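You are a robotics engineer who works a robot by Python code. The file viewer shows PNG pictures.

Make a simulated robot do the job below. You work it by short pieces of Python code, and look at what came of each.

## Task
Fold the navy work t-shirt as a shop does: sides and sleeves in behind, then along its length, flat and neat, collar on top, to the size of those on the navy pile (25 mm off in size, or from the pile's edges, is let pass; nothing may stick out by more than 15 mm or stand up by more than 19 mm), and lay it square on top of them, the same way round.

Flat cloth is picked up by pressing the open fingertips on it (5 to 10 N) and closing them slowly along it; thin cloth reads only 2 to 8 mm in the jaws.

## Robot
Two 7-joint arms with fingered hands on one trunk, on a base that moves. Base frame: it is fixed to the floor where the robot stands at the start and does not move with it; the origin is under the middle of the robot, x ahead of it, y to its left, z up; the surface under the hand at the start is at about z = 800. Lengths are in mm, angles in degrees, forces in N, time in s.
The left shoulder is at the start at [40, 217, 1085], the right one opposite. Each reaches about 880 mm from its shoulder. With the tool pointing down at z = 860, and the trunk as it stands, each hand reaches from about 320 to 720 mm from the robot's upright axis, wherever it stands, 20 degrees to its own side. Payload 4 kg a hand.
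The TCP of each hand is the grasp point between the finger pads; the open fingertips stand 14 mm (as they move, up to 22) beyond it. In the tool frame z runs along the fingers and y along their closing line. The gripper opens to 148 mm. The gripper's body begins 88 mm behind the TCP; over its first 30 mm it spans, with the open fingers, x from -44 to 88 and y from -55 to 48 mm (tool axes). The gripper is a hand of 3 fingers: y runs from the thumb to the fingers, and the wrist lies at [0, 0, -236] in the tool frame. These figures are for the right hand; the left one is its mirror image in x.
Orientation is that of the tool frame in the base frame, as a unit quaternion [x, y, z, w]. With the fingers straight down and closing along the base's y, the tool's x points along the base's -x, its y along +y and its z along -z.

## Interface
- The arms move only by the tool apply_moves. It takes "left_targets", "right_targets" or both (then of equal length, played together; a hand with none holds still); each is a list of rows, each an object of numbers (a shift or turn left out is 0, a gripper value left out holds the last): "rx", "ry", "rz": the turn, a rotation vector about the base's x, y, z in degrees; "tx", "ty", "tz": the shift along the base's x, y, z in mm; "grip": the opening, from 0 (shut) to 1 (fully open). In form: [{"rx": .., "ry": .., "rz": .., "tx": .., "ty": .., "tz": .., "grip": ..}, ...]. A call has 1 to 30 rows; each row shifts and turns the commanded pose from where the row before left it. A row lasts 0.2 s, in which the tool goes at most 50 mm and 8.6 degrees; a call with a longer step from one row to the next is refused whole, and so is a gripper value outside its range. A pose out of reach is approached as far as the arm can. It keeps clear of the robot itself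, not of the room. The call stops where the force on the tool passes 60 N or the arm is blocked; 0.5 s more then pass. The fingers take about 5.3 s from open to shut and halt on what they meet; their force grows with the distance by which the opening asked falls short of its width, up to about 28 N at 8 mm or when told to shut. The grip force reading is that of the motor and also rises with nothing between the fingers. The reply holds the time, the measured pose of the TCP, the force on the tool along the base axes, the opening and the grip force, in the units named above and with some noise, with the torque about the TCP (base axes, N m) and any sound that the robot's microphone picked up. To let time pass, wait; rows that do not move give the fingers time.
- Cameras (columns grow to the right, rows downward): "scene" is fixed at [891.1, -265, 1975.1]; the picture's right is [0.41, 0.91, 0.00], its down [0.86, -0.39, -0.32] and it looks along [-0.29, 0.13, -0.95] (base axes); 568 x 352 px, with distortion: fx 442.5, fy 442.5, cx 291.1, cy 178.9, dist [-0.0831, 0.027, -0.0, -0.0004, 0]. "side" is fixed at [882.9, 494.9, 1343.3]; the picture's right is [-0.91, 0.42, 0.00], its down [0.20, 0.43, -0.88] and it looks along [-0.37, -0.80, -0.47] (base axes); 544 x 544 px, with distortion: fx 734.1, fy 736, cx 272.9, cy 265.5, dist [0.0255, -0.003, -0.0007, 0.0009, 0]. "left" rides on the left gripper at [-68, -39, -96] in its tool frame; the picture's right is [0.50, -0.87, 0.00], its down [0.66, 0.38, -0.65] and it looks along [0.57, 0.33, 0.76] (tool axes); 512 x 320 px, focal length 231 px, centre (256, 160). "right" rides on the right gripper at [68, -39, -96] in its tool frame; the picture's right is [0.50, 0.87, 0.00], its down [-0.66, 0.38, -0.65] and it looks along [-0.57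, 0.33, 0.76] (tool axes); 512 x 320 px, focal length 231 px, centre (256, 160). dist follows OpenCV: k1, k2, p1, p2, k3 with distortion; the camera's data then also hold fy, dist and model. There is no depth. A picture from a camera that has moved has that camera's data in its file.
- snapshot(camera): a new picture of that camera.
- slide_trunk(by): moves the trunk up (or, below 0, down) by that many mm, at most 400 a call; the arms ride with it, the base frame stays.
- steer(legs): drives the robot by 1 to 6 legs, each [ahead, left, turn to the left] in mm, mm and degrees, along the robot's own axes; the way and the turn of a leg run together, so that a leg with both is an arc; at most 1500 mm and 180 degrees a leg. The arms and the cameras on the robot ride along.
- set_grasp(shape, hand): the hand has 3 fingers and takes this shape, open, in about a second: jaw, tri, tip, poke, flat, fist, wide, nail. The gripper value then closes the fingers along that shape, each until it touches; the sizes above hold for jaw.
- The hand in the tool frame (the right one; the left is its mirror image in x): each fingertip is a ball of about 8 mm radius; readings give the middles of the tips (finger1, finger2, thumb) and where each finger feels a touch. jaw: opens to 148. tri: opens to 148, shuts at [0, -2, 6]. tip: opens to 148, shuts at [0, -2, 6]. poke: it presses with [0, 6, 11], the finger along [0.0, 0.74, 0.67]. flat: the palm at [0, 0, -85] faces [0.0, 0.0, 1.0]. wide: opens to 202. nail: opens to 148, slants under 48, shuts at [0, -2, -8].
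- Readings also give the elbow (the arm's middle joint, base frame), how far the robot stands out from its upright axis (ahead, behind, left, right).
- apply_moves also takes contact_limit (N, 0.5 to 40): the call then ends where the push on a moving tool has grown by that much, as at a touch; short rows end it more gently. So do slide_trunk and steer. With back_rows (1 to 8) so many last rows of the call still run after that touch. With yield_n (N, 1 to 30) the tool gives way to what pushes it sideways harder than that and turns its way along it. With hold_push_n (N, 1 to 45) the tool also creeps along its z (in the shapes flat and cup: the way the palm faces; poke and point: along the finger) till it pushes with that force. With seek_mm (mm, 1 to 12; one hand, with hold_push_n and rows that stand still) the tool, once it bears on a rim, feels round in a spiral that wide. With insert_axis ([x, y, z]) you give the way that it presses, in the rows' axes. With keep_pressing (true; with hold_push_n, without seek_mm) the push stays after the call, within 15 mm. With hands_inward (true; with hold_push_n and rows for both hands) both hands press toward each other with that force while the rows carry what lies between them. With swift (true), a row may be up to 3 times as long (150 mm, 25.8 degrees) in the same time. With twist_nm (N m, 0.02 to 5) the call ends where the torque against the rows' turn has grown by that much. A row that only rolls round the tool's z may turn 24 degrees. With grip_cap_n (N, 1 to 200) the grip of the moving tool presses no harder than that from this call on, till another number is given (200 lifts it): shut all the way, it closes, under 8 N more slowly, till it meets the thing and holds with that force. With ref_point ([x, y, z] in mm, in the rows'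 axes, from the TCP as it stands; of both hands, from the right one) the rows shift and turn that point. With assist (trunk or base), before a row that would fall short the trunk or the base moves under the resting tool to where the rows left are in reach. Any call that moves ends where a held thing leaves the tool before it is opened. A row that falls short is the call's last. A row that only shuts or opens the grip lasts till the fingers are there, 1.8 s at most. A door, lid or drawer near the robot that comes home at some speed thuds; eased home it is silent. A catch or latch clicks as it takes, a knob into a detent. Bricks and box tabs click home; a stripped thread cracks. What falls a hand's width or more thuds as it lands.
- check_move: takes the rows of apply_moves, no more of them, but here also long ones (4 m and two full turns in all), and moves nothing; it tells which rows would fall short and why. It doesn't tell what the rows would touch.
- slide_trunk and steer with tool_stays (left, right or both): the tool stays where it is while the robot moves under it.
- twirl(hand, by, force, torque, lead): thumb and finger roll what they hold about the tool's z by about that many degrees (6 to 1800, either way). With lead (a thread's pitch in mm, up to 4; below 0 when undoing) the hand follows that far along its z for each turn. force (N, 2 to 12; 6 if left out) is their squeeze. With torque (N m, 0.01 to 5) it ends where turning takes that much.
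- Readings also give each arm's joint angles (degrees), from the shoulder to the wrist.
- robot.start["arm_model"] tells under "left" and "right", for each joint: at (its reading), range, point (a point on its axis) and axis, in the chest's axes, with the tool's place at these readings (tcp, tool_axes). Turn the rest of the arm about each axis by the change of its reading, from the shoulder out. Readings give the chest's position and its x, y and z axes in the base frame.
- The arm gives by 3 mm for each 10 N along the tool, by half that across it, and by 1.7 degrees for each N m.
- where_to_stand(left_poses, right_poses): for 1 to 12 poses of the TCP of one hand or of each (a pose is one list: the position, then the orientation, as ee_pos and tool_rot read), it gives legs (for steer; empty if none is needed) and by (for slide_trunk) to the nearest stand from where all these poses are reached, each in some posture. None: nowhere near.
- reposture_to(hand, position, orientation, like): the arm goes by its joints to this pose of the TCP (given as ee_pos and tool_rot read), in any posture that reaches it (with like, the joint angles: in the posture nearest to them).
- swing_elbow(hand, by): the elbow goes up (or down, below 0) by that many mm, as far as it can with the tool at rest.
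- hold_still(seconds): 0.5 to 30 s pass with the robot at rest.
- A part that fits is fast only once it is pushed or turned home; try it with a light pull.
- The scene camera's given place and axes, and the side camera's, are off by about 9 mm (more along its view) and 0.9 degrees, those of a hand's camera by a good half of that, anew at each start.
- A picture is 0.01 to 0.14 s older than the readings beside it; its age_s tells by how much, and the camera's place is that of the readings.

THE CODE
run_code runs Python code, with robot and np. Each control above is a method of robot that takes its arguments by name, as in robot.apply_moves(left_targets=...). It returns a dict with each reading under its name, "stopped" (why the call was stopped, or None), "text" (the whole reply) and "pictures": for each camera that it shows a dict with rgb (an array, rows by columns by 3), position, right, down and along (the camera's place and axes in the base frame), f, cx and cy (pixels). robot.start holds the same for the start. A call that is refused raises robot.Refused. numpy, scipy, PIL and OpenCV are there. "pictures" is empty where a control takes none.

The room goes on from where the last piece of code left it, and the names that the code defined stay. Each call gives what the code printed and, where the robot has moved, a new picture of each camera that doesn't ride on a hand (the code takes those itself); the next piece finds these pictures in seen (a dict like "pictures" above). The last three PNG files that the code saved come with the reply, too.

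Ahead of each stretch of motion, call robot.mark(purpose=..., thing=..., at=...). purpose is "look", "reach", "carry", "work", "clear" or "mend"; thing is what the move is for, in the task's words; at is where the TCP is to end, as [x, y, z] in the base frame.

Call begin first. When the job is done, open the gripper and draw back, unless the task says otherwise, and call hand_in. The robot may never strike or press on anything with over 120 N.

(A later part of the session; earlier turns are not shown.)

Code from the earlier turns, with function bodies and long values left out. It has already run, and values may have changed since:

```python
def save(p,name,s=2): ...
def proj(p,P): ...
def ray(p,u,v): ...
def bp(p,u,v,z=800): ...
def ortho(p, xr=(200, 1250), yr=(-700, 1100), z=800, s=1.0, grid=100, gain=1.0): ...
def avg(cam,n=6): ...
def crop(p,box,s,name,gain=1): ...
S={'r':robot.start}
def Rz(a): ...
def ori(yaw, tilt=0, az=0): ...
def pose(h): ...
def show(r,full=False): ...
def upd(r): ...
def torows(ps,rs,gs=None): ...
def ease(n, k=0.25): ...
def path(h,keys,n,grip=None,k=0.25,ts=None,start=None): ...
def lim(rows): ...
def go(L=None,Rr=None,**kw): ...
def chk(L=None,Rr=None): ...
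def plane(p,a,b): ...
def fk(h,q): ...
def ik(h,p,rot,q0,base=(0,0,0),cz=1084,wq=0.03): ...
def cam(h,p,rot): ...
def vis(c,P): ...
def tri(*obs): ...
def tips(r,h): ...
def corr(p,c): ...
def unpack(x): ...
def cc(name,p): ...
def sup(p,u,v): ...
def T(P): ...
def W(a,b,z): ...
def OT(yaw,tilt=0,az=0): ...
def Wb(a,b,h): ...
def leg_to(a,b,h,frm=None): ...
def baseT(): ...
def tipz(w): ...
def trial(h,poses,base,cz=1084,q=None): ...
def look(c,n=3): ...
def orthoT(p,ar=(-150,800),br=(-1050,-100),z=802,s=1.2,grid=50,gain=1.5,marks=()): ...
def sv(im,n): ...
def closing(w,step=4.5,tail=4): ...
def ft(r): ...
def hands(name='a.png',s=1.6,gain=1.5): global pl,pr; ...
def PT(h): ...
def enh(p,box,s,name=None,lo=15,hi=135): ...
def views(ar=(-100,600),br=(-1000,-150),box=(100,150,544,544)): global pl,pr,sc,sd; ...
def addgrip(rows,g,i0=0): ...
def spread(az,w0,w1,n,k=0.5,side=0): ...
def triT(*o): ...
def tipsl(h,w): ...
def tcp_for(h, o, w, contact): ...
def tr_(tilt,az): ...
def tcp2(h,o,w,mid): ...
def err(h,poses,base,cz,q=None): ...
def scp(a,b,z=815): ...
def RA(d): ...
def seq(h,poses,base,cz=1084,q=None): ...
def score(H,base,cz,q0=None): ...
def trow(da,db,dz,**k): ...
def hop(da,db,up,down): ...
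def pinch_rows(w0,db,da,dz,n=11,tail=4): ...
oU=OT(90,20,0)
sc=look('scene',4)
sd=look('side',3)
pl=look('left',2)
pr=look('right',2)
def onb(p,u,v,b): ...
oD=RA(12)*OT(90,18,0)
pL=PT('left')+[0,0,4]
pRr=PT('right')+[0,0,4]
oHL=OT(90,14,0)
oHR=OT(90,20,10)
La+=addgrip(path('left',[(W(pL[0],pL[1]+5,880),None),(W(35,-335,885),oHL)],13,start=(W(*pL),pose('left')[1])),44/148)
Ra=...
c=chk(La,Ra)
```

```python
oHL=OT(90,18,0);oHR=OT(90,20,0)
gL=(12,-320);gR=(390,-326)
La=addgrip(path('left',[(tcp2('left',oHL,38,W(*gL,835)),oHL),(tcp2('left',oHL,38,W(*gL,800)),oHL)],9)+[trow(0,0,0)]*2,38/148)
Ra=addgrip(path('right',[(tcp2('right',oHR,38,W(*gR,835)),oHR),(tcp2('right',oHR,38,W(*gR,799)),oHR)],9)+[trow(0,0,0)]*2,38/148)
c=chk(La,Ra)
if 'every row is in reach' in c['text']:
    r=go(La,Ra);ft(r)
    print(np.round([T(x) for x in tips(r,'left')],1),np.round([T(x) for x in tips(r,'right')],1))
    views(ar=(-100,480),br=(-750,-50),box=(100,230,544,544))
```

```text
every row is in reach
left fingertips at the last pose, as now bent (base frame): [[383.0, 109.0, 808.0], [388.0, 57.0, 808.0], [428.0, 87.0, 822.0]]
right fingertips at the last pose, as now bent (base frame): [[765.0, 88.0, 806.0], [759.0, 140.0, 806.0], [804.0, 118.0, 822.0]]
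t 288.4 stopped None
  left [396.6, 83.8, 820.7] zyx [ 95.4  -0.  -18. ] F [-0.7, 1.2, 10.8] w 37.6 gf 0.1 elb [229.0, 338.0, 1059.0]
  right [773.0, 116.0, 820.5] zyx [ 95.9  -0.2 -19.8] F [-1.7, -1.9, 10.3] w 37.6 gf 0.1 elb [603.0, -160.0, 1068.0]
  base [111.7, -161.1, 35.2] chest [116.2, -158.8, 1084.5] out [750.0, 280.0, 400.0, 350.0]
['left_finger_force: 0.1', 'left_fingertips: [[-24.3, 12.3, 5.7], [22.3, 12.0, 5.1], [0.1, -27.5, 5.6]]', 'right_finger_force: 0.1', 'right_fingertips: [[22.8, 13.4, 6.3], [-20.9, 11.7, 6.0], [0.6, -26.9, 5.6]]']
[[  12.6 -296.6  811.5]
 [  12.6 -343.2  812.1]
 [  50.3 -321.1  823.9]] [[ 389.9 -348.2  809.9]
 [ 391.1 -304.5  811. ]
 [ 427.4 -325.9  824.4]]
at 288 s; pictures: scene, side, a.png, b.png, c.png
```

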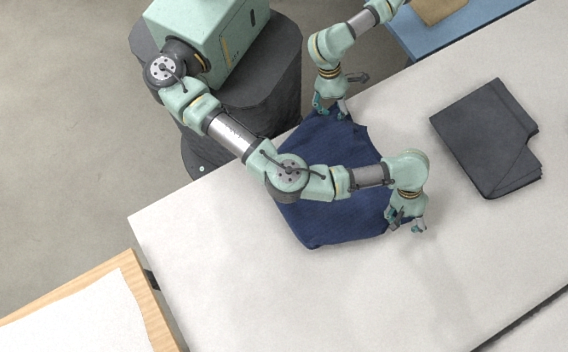

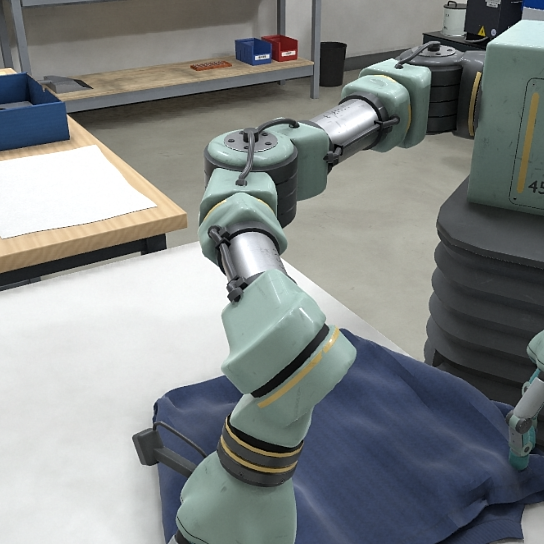

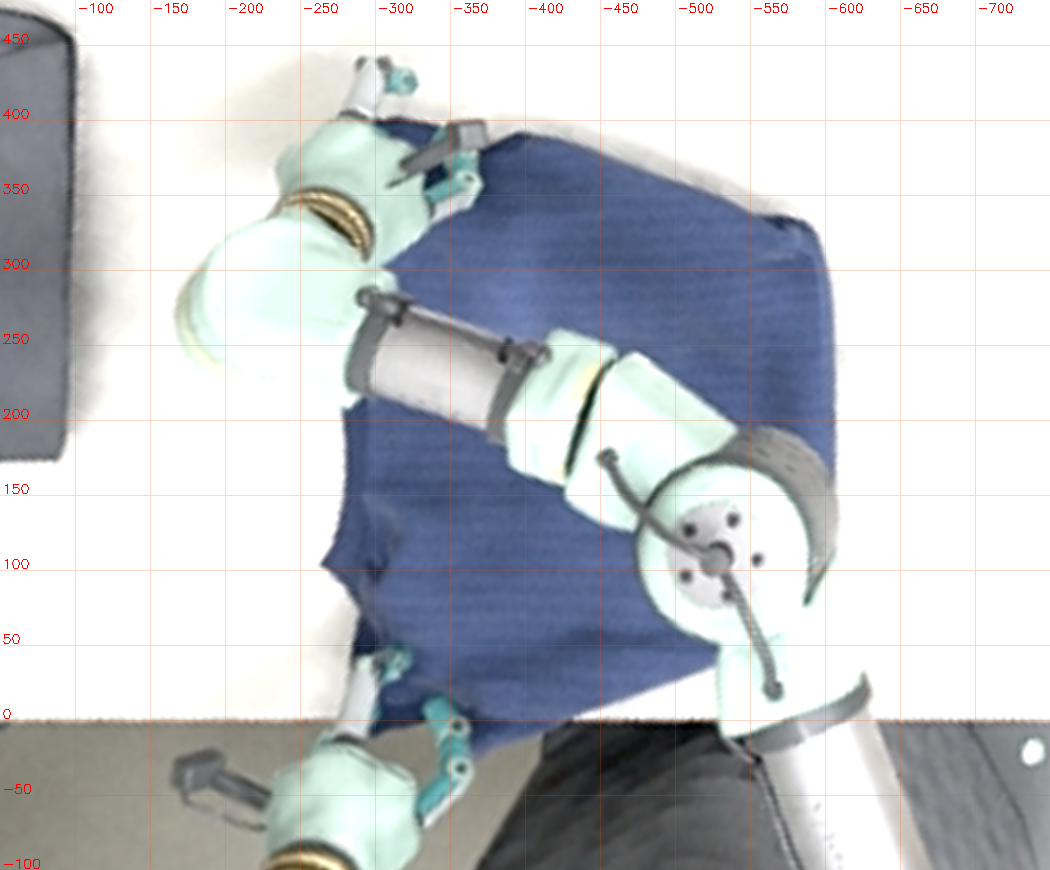

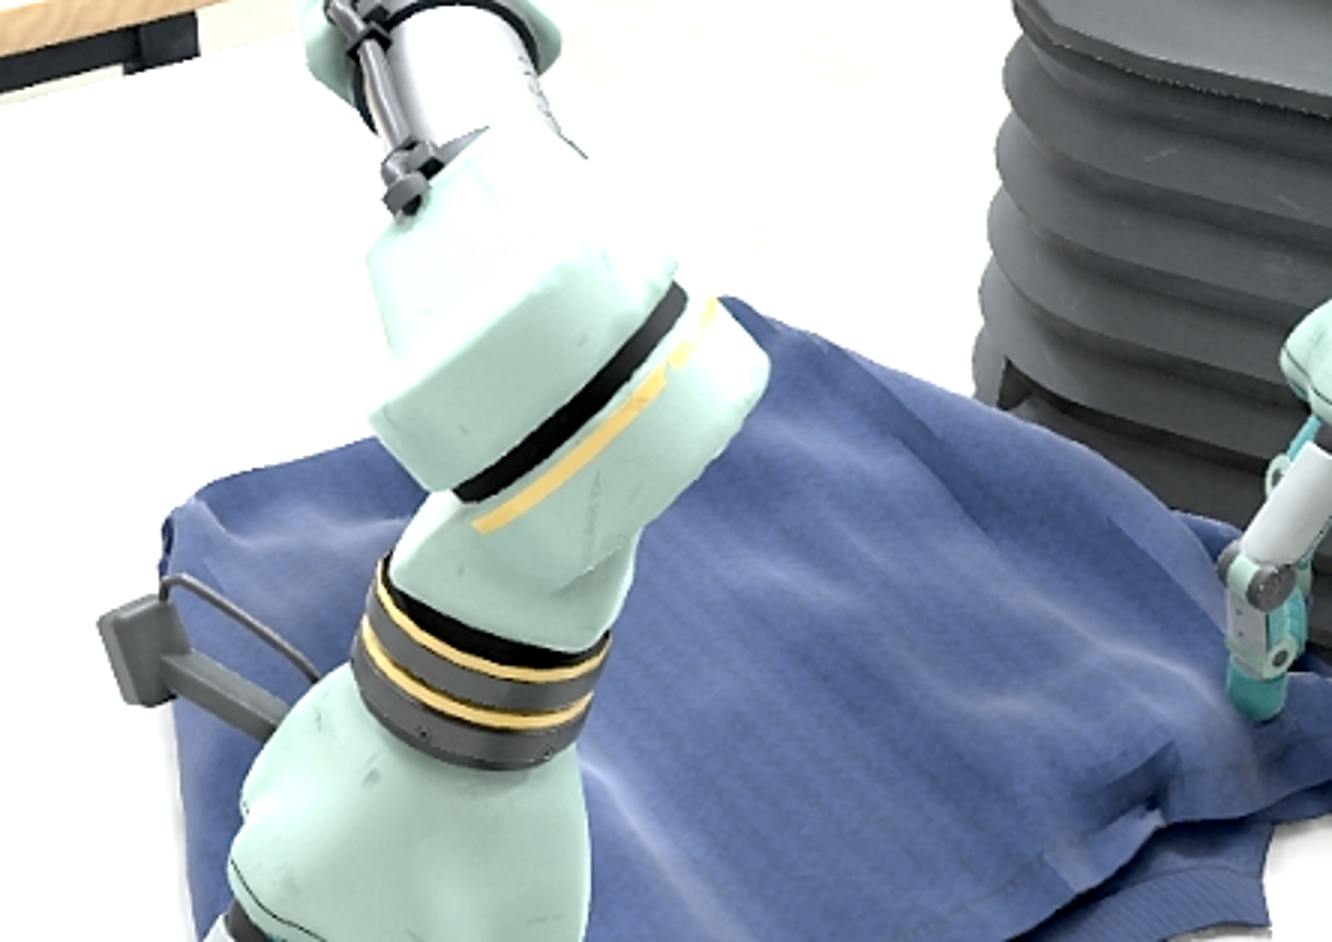

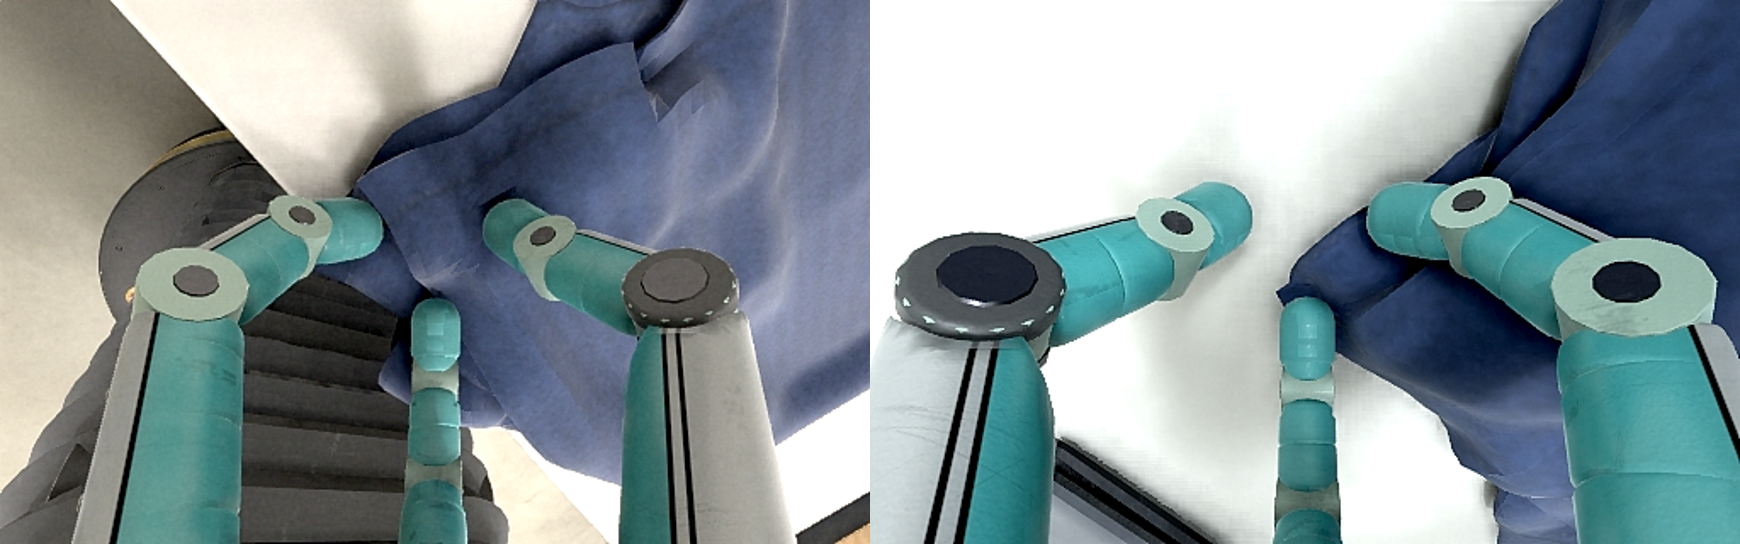

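```python
print(S['r']['text'])
print(pinch_rows(38,-11,-5,-2.5,n=7))
views((-120,520),(-1000,-150),(0,0,544,544))
```

```text
time_s: 288.4
left_ee_pos: [396.6, 83.8, 820.7]
left_tool_rot: [0.731, -0.665, 0.105, -0.116]
left_contact_force: [-0.7, 1.2, 10.8]
left_mean force: [-0.52, 1.42, 9.74]
left_wrist_torque: [-0.44, 0.18, -0.18]
left_gripper_width: 37.6
left_finger_force: 0.1
left_shape: jaw
left_fingertips: [[-24.3, 12.3, 5.7], [22.3, 12.0, 5.1], [0.1, -27.5, 5.6]]
left_joint angles: [86.0, 24.3, -94.7, 136.4, -147.8, 104.1, 50.6]
left_elbow: [229.0, 338.0, 1059.0]
right_ee_pos: [773.0, 116.0, 820.5]
right_tool_rot: [0.731, -0.66, 0.114, -0.129]
right_contact_force: [-1.7, -1.9, 10.3]
right_mean force: [-1.57, -1.91, 8.91]
right_wrist_torque: [0.28, 0.14, 0.15]
right_gripper_width: 37.6
right_finger_force: 0.1
right_shape: jaw
right_fingertips: [[22.8, 13.4, 6.3], [-20.9, 11.7, 6.0], [0.6, -26.9, 5.6]]
right_joint angles: [87.5, 15.0, -93.3, 57.3, -137.6, 94.9, 45.9]
right_elbow: [603.0, -160.0, 1068.0]
left joints allow a turn about the tool's z of: [290.0, -140.0]
right joints allow a turn about the tool's z of: [140.0, -220.0]
trunk travel left (down, up): [-254.0, 251.0]
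robot x, y, heading: [111.7, -161.1, 35.2]
stands out: [750.0, 280.0, 400.0, 350.0]
chest position: [116.2, -158.8, 1084.5]
chest axes: [[0.8149, 0.5796, -0.0035], [-0.5796, 0.8149, -0.0002], [0.0028, 0.0022, 1.0]]
[{'tx': -0.5583130170239201, 'ty': -1.6333641393628113, 'tz': -0.35714285714285715, 'grip': 0.23166023166023164}, {'tx': -0.5583130170239201, 'ty': -1.6333641393628113, 'tz': -0.35714285714285715, 'grip': 0.20656370656370654}, {'tx': -0.5583130170239201, 'ty': -1.6333641393628113, 'tz': -0.35714285714285715, 'grip': 0.18146718146718147}, {'tx': -0.5583130170239201, 'ty': -1.6333641393628113, 'tz': -0.35714285714285715, 'grip': 0.15637065637065636}, {'tx': -0.5583130170239201, 'ty': -1.6333641393628113, 'tz': -0.35714285714285715, 'grip': 0.13127413127413126}, {'tx': -0.5583130170239201, 'ty': -1.6333641393628113, 'tz': -0.35714285714285715, 'grip': 0.10617760617760619}, {'tx': -0.5583130170239201, 'ty': -1.6333641393628113, 'tz': -0.35714285714285715, 'grip': 0.08108108108108109}, {'tx': 0.0, 'ty': 0.0, 'tz': 0.0, 'grip': 0}, {'tx': 0.0, 'ty': 0.0, 'tz': 0.0, 'grip': 0}, {'tx': 0.0, 'ty': 0.0, 'tz': 0.0, 'grip': 0}, {'tx': 0.0, 'ty': 0.0, 'tz': 0.0, 'grip': 0}]
at 288 s; pictures: a.png, b.png, c.png
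```

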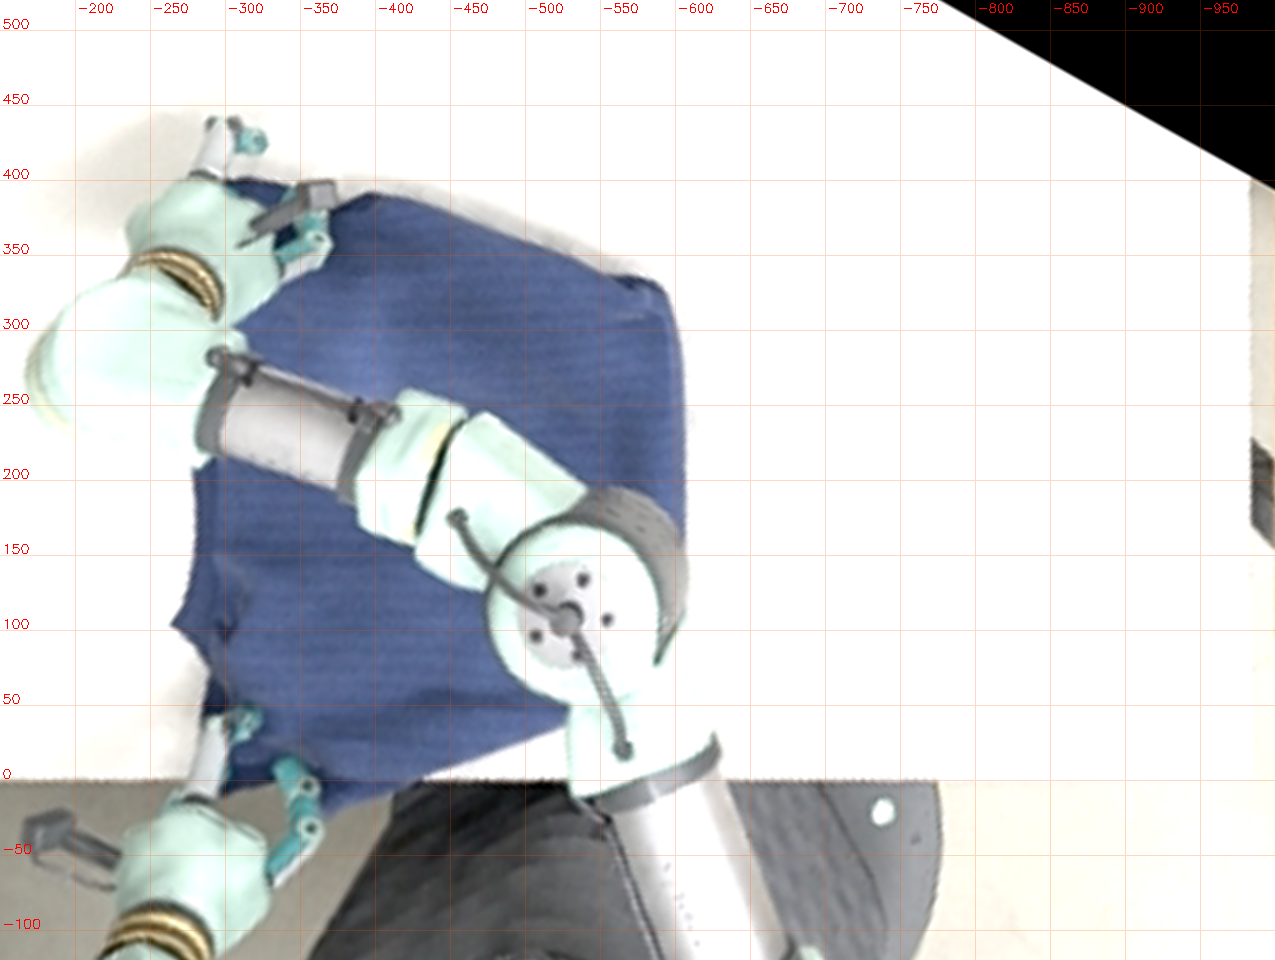

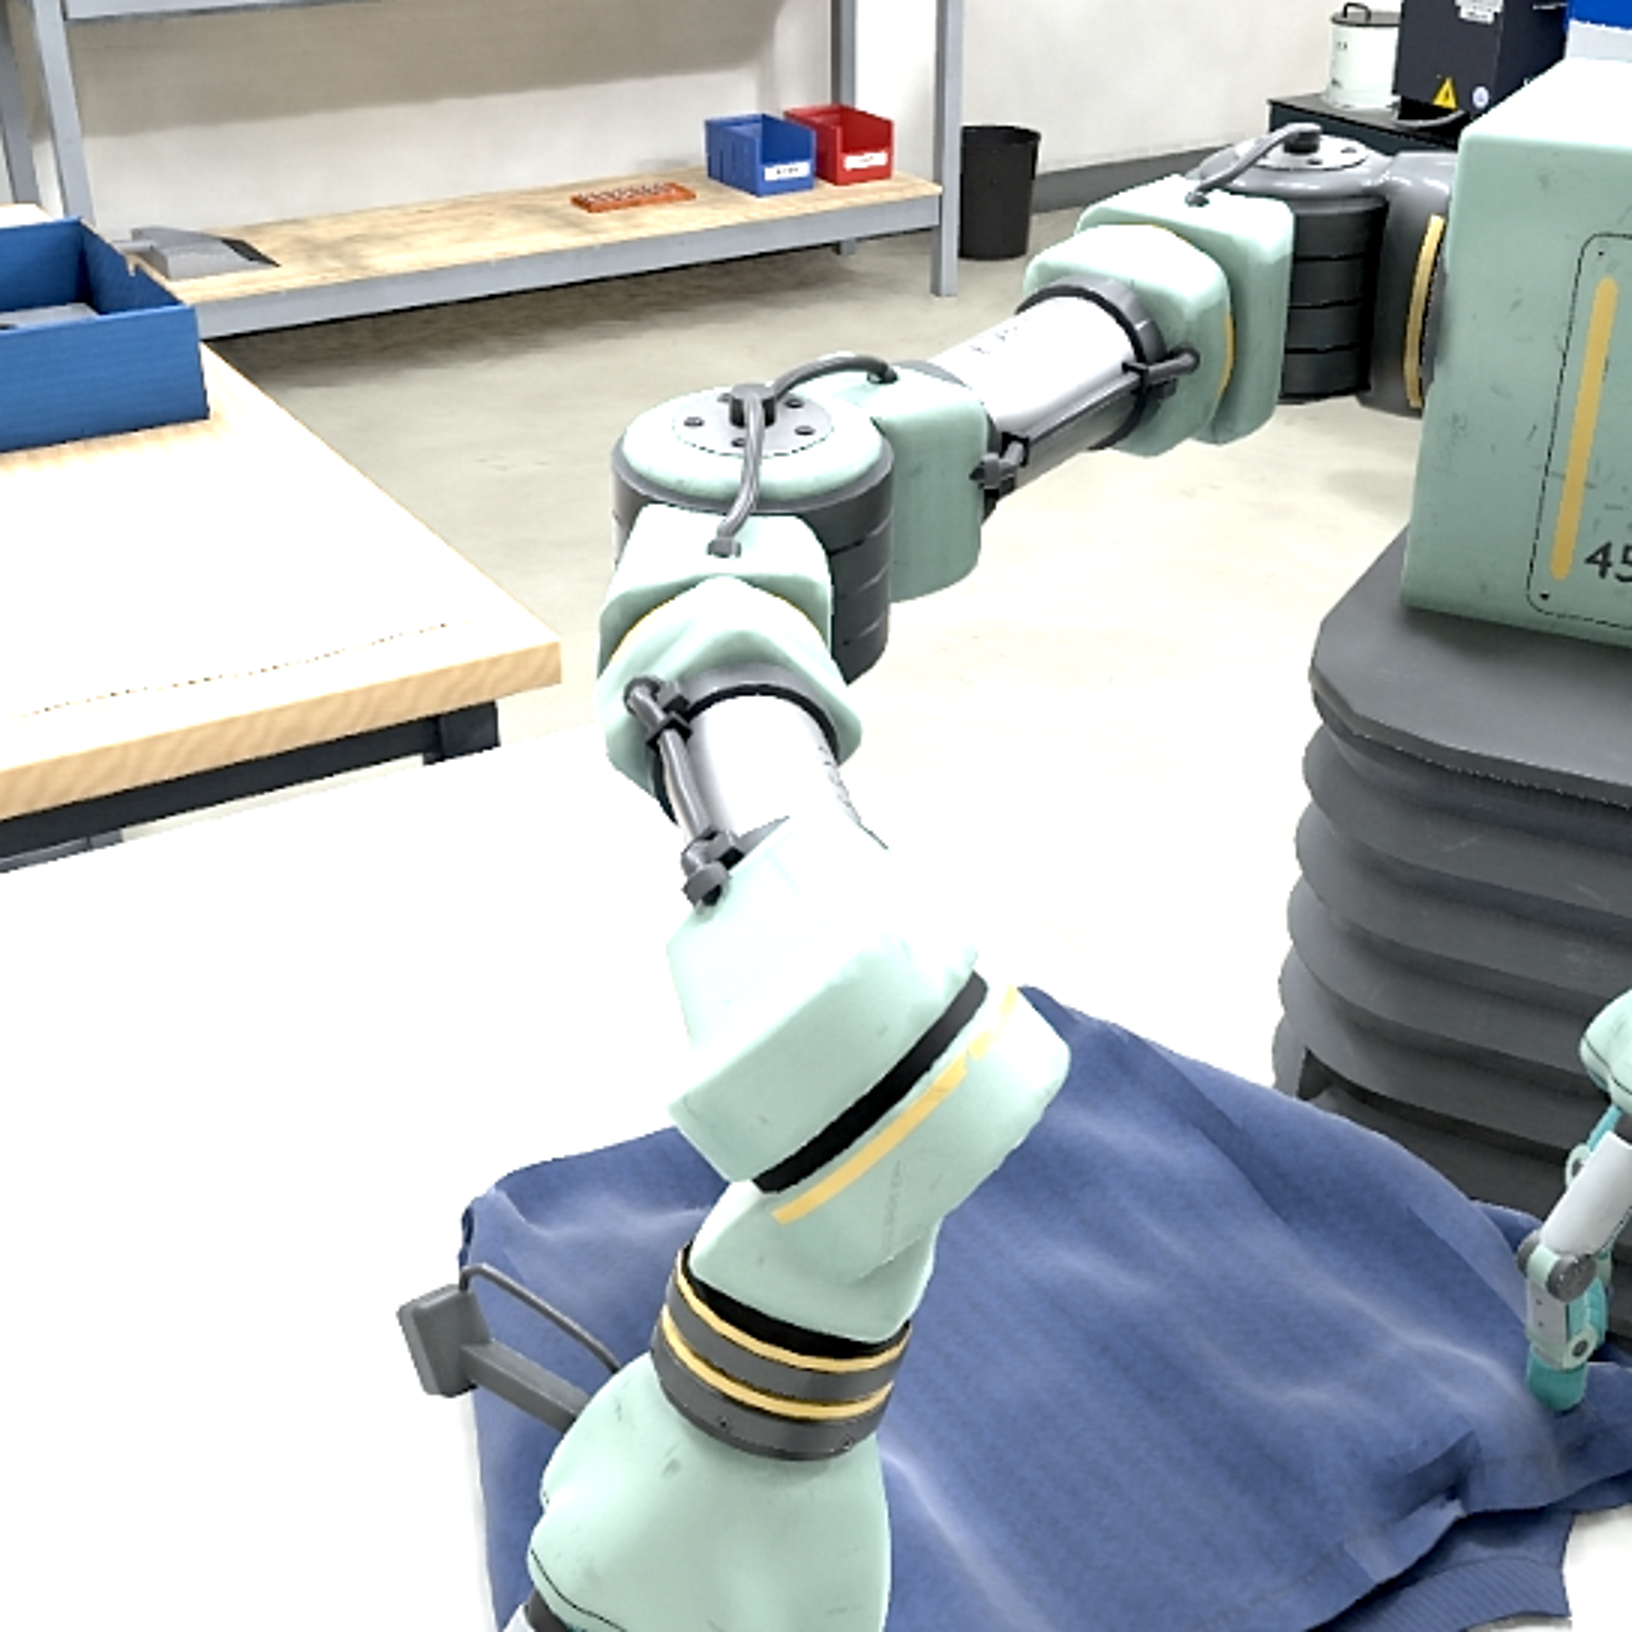

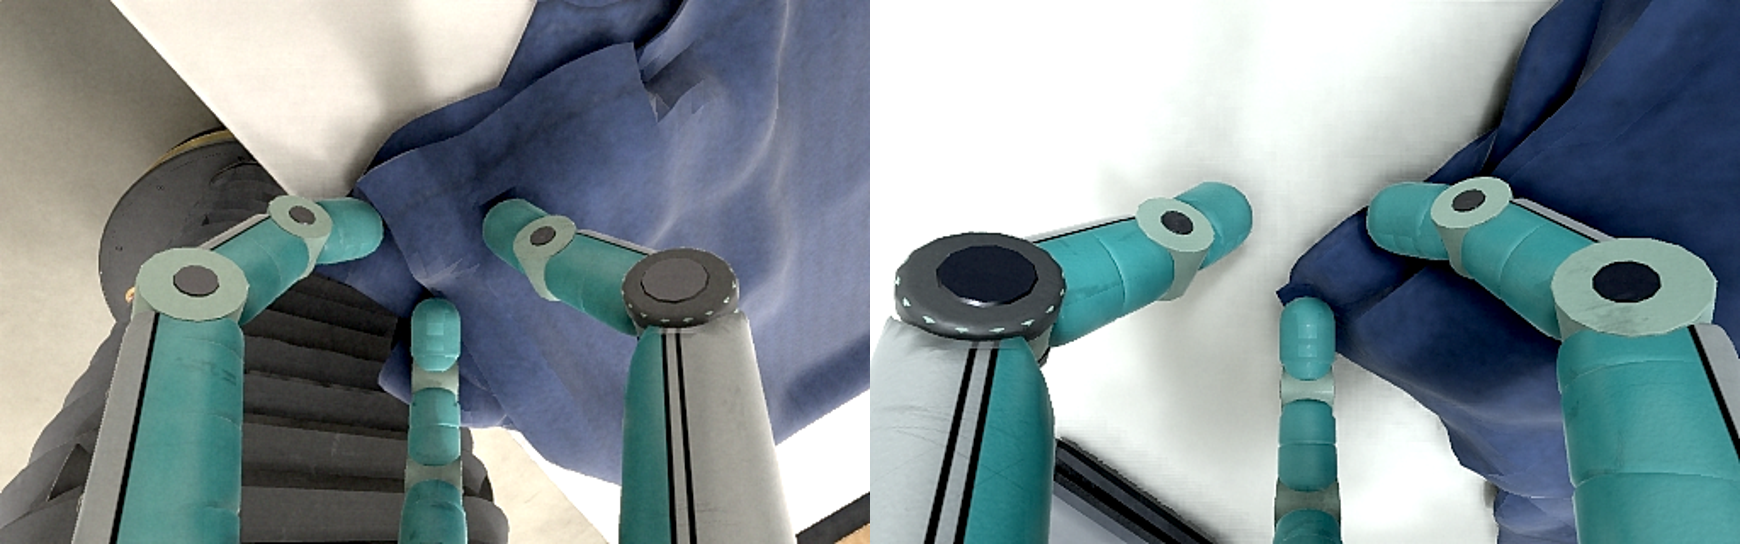

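```python
r=S['r']
print(tips(r,'left')); print(tips(r,'right'))
im1=enh(pl,(130,10,400,280),4,'a.png')
im2=enh(pr,(170,20,440,290),4,'b.png')
for nm,(u,v) in dict(c=(209,109),e1=(244,162),e2=(300,250),h=(376,26),h2=(290,60)).items():
    print(nm,T(bp(pl,u,v,810)),T(bp(pl,u,v,818)))
```

```text
[[384.41062996 107.05961689 811.49785459]
 [388.91233584  60.67695948 812.12533866]
 [424.36987524  86.33220184 823.86890877]]
[[764.91857327  92.28528609 809.94571718]
 [761.93150947 135.90539157 810.96250013]
 [800.12442162 118.1763569  824.35476622]]
c [  19.40996932 -285.64182858  810.        ] [  20.32274609 -283.13892677  818.        ]
e1 [  16.33623366 -322.72550335  810.        ] [  17.46788597 -317.58193548  818.        ]
e2 [   6.27656723 -426.21186635  810.        ] [   8.12455146 -413.69920875  818.        ]
h [ 111.2486291  -300.81118454  810.        ] [ 105.62172948 -297.22809843  818.        ]
h2 [  65.37697109 -289.33414436  810.        ] [  63.01651503 -286.56831896  818.        ]
at 288 s; pictures: a.png, b.png
```

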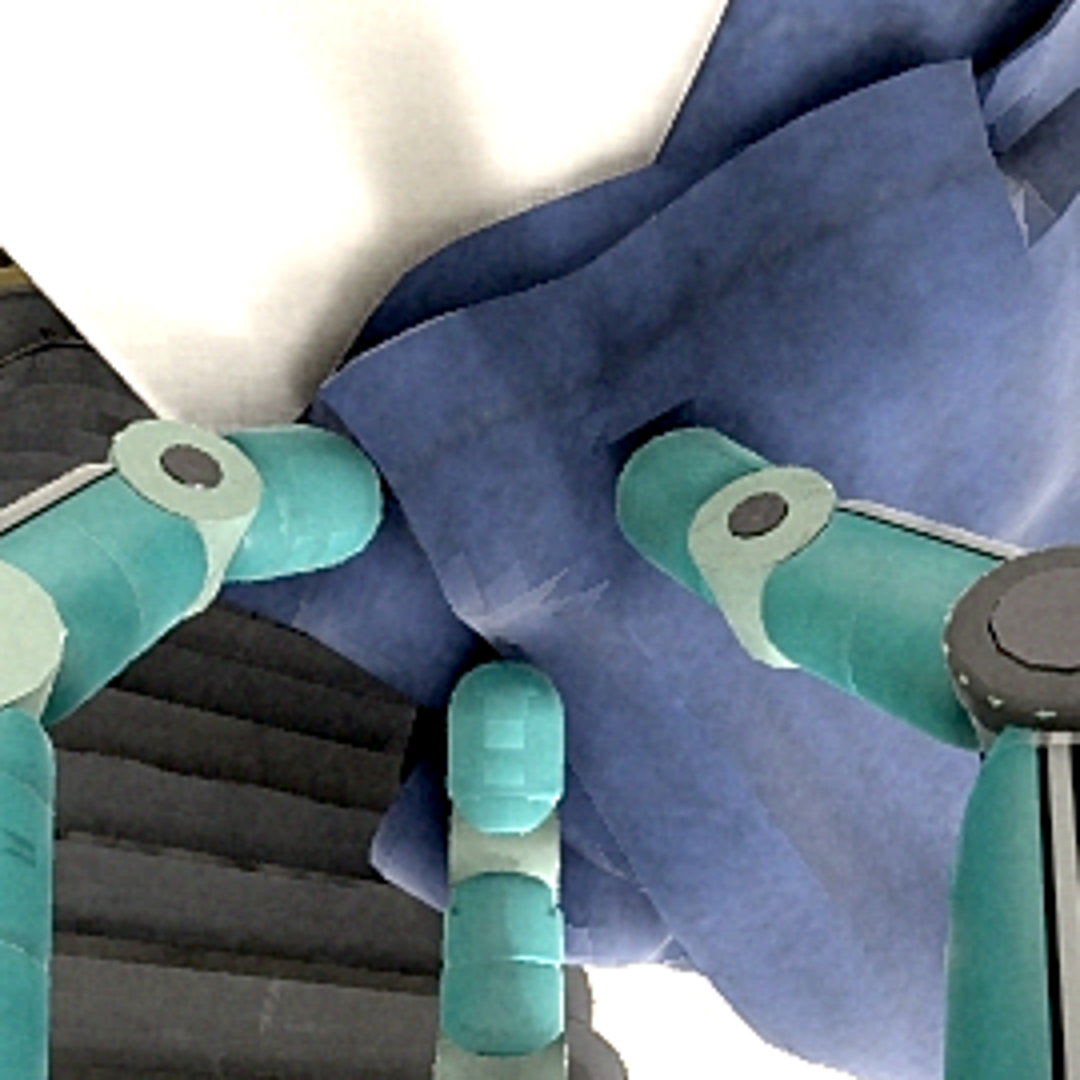

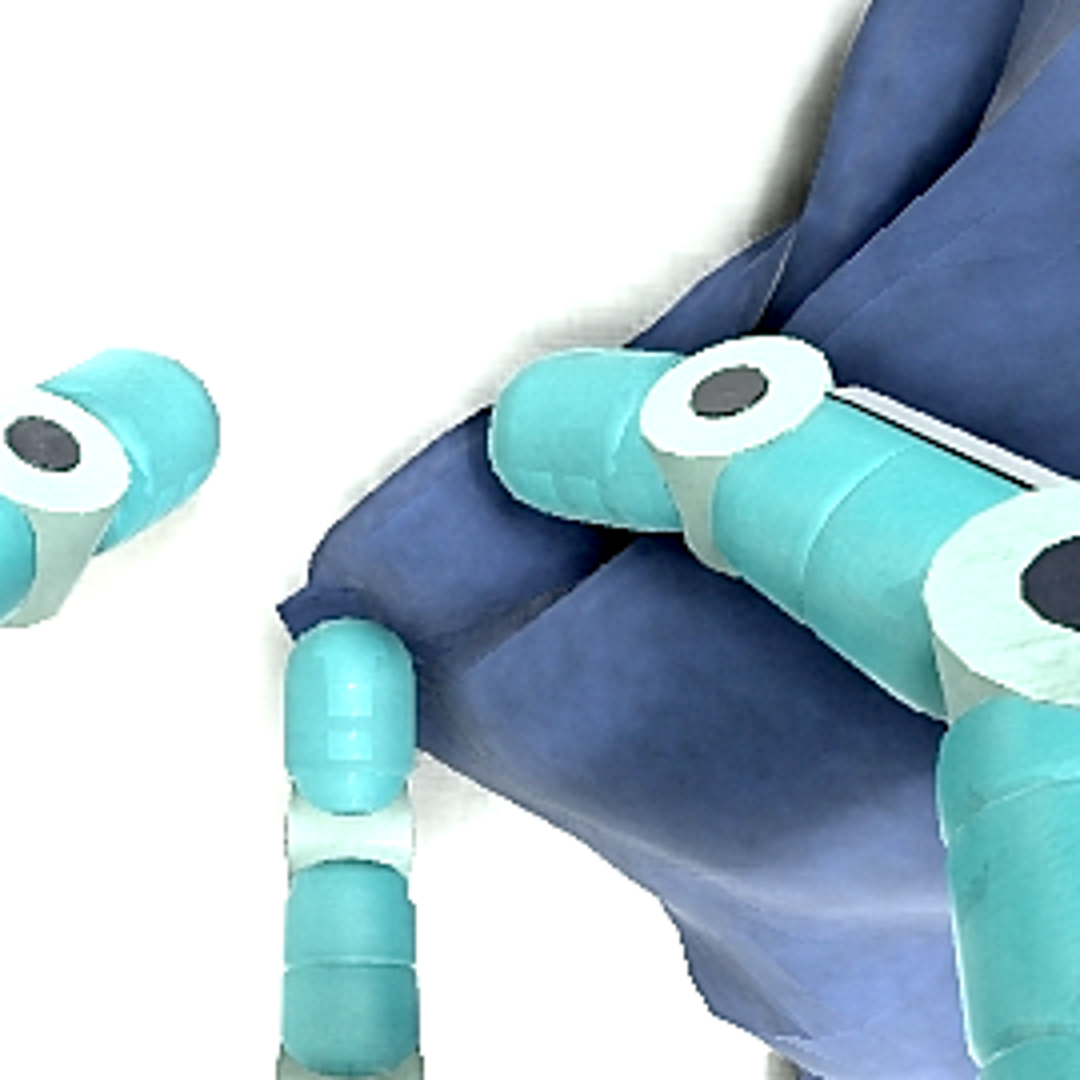

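```python
a,b,z=PT('left'); print(a,b,z)
robot.mark(purpose='mend',thing='navy work t-shirt (near hem corner)',at=list(W(a+17,b-3,z)))
rows=[trow(-1,0,10),trow(6,-1,6),trow(11,-2,0),trow(1,0,-8),trow(0,0,-6),trow(0,0,0),trow(0,0,0)]
r=go(rows,None)
print([T(p).round(1) for p in tips(S['r'],'left')])
views((-120,520),(-1000,-150),(0,0,544,544))
enh(pl,(130,10,400,280),4,'b.png')
```

```text
22.45808769234433 -320.897423168134 820.7
t 290.0 stopped None
  left [414.0, 82.7, 821.9] zyx [ 95.4  -0.2 -17.9] F [-1.3, 2.3, 8.0] w 37.6 gf 0.1 elb [237.0, 333.0, 1060.0]
  right [773.7, 115.8, 821.1] zyx [ 95.9  -0.2 -19.8] F [-0.6, -1.9, 9.7] w 37.6 gf 0.0 elb [603.0, -160.0, 1068.0]
  base [111.7, -161.1, 35.2] chest [116.5, -158.8, 1084.4] out [750.0, 280.0, 400.0, 350.0]
[array([  29.1, -300.3,  813. ]), array([  29.7, -345.9,  813.3]), array([  67.6, -323.9,  825. ])]
at 290 s; pictures: scene, side, a.png, c.png, b.png
```

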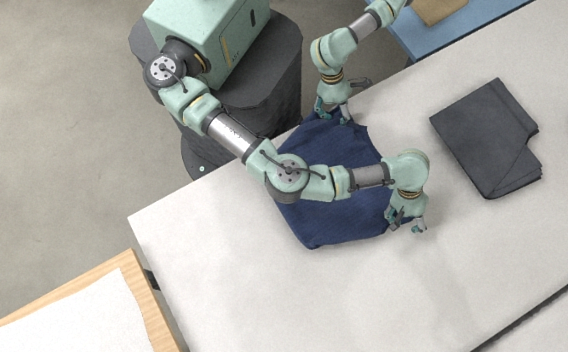

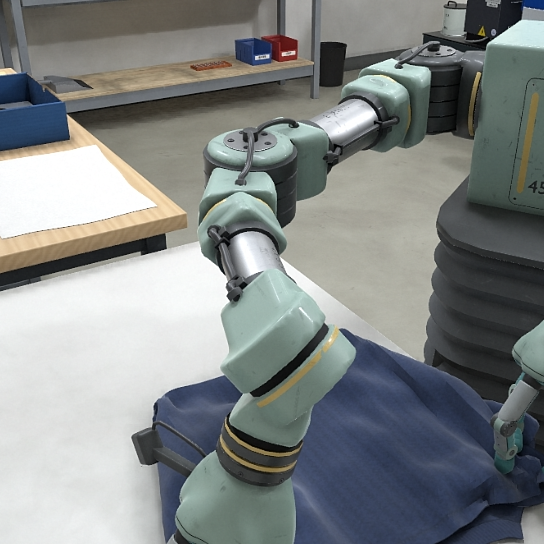

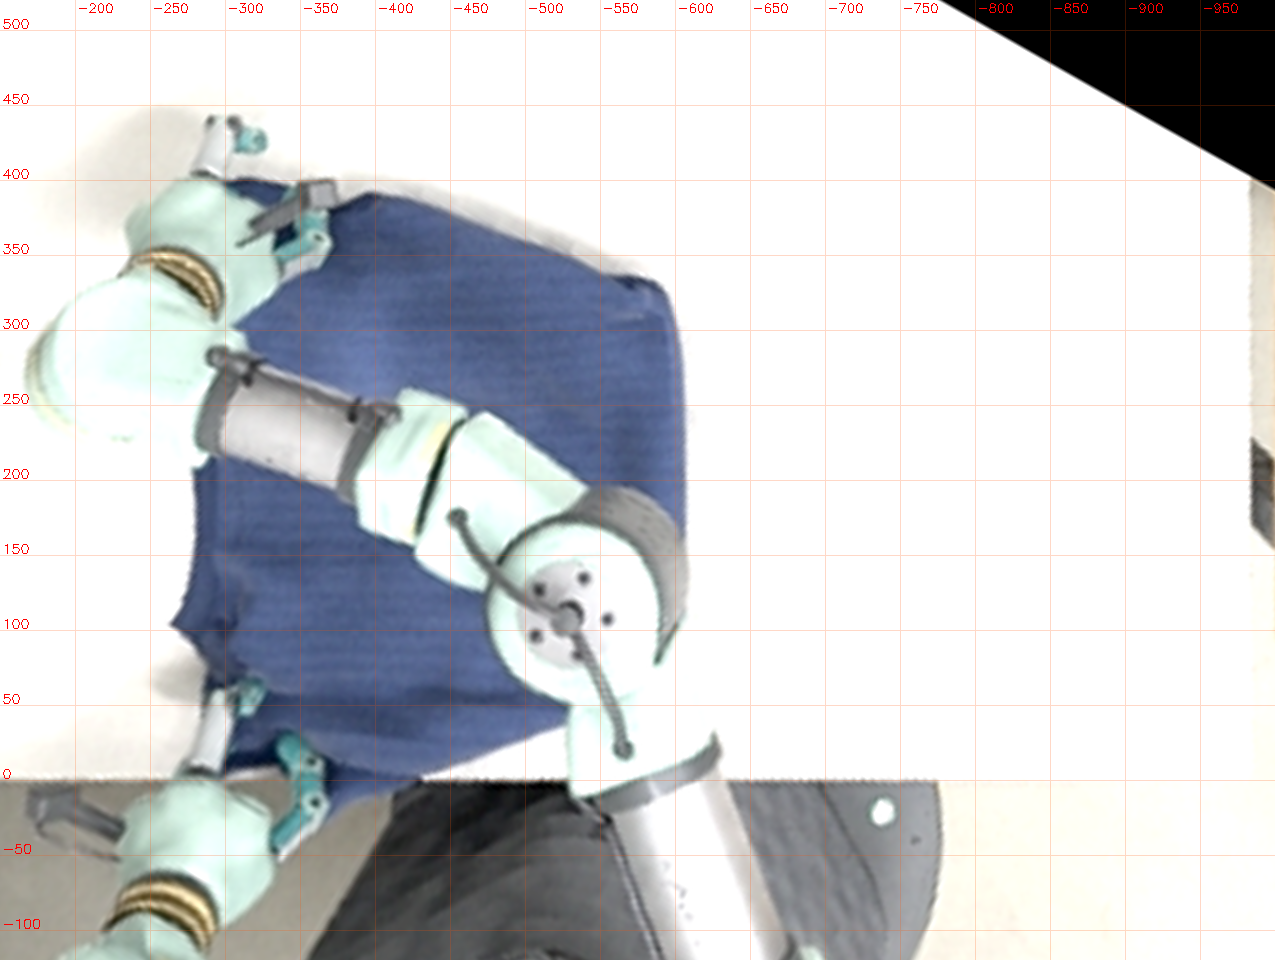

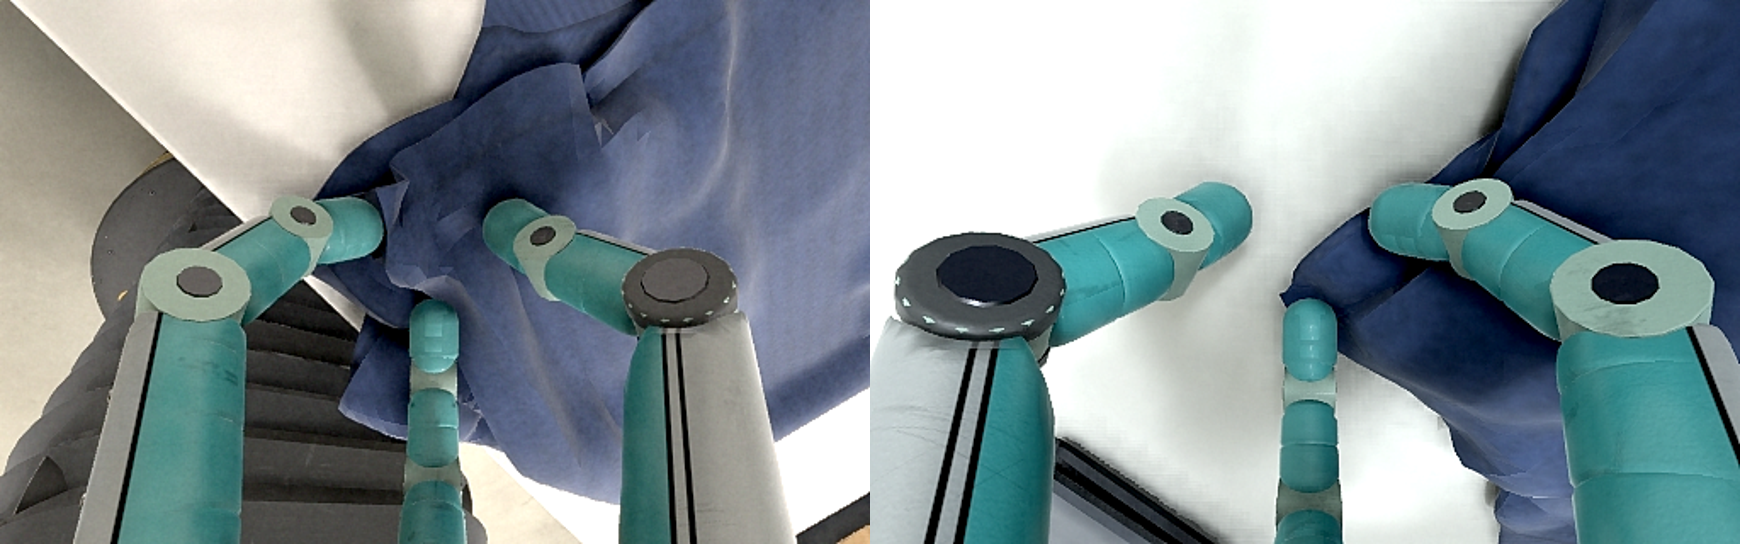

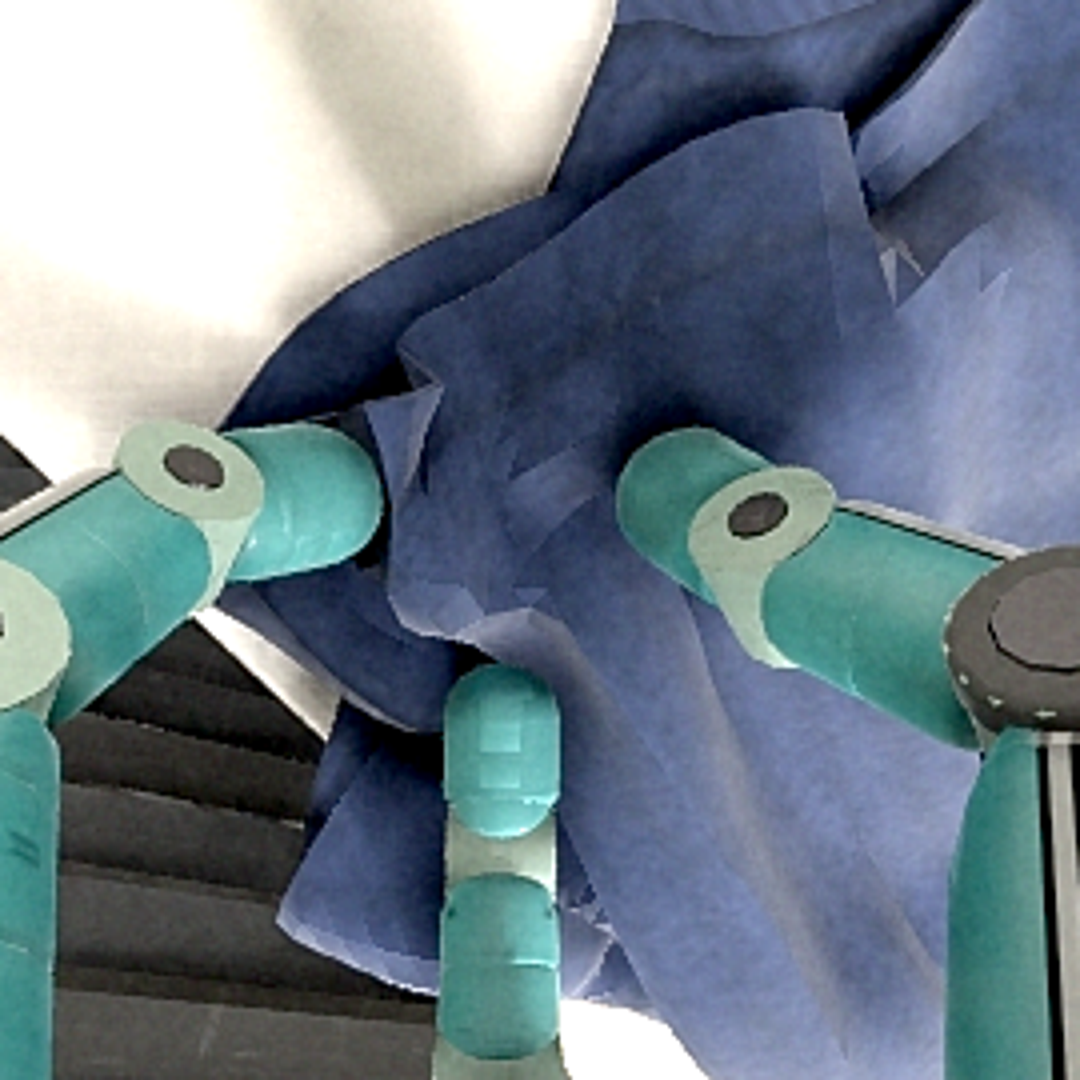

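```python
enh(sd,(434,370,544,530),7,'a.png')
for p in tips(S['r'],'left'): print(T(p).round(1),proj(sd,p))
enh(sc,(290,80,400,170),9,'b.png')
```

```text
[  29.1 -300.3  813. ] [548.70914878 471.4561448 ]
[  29.7 -345.9  813.3] [513.3681828  444.55477952]
[  67.6 -323.9  825. ] [504.85917609 461.87460985]
at 290 s; pictures: a.png, b.png
```

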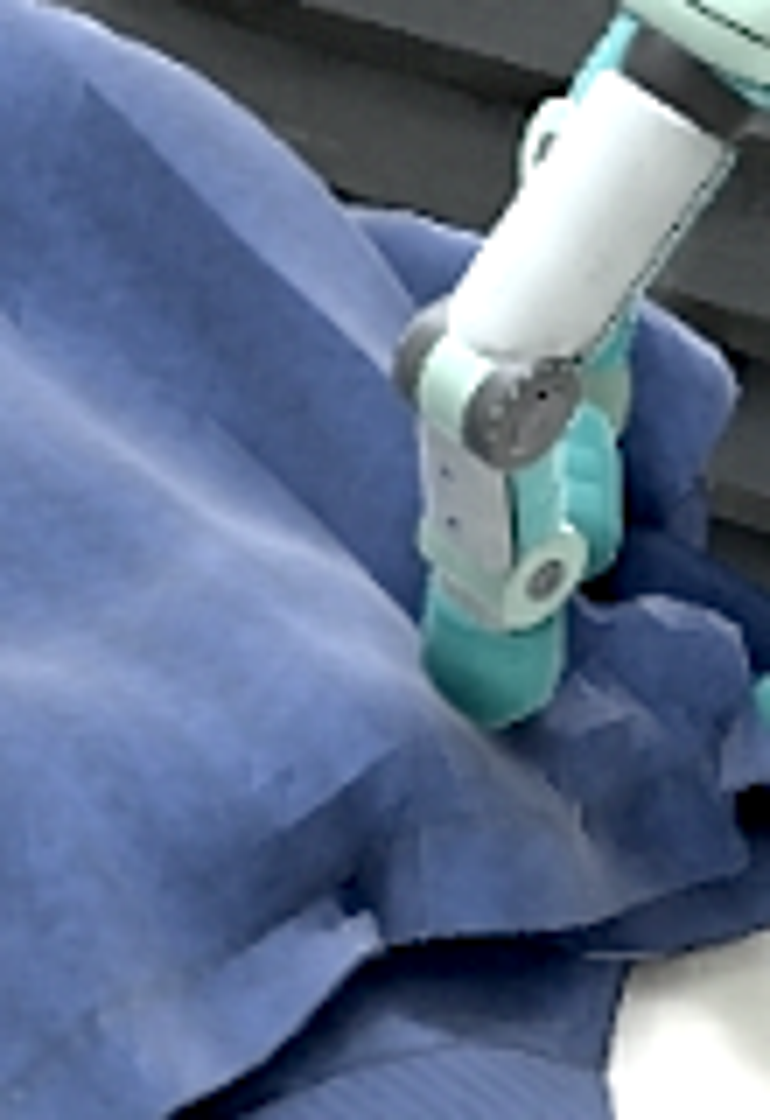

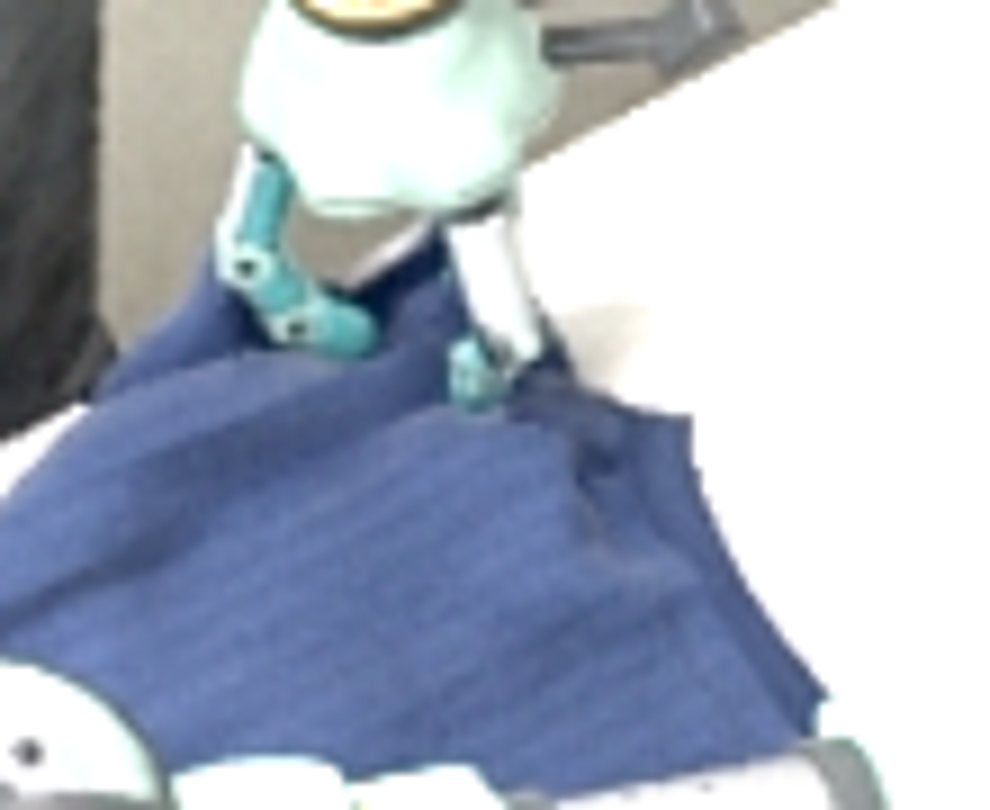

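```python
oL=OT(90,5,0)
# left: fingers stay near a=31, ball bottoms ~807.5
p1=tcp2('left',oL,38,W(29,-322,807.5)); p2=tcp2('left',oL,8,W(36,-322,807))
print(T(p1),T(p2))
L=path('left',[(p1,oL)],3)
for x in L: x['grip']=38/148
d=T(p2)-T(p1)
L+=pinch_rows(38,d[1],d[0],d[2],n=7)
Rr=[trow(0,0,-0.6,grip=38/148) for _ in range(3)]+pinch_rows(38,-11,-5,-2.5,n=7)
print(lim(L),lim(Rr),len(L),len(Rr))
robot.mark(purpose='mend',thing='navy work t-shirt (pinch hem corners)',at=list(p2))
r=go(L,Rr)
r=go([trow(0,0,0,grip=0)]*3+[trow(0,-2,6),trow(0,-6,12),trow(0,-10,14),trow(0,-10,14)],[trow(0,0,0,grip=0)]*3+[trow(0,-2,6),trow(0,-6,12),trow(0,-10,14),trow(0,-10,14)])
views((-120,520),(-1000,-150),(0,100,544,544))
```

```text
[  41.92569397 -322.          822.65377072] [  41.45423373 -322.          821.50010265]
(np.float64(1.1), np.float64(4.9)) (np.float64(1.8), np.float64(0.0)) 14 14
t 293.3 stopped None
  left [415.9, 85.1, 819.9] zyx [95.8  0.  -5. ] F [1.3, 2.0, 4.8] w 20.5 gf 28.0 elb [251.0, 322.0, 1067.0]
  right [769.9, 104.0, 814.0] zyx [ 95.9  -0.1 -19.7] F [-0.4, -1.3, 7.5] w 13.2 gf 28.0 elb [609.0, -175.0, 1065.0]
  base [111.7, -161.1, 35.2] chest [117.5, -158.4, 1084.4] out [730.0, 280.0, 370.0, 370.0]
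t 295.4 stopped None
  left [419.3, 56.9, 865.2] zyx [95.9  0.  -5. ] F [1.3, 2.6, 3.0] w 20.5 gf 28.6 elb [273.0, 304.0, 1098.0]
  right [772.8, 76.2, 858.2] zyx [ 95.9   0.  -19.7] F [-1.3, -0.9, 3.6] w 13.2 gf 28.0 elb [621.0, -206.0, 1095.0]
  base [111.7, -161.1, 35.2] chest [118.0, -158.4, 1084.4] out [720.0, 280.0, 350.0, 400.0]
at 296 s; pictures: scene, side, a.png, b.png, c.png
```

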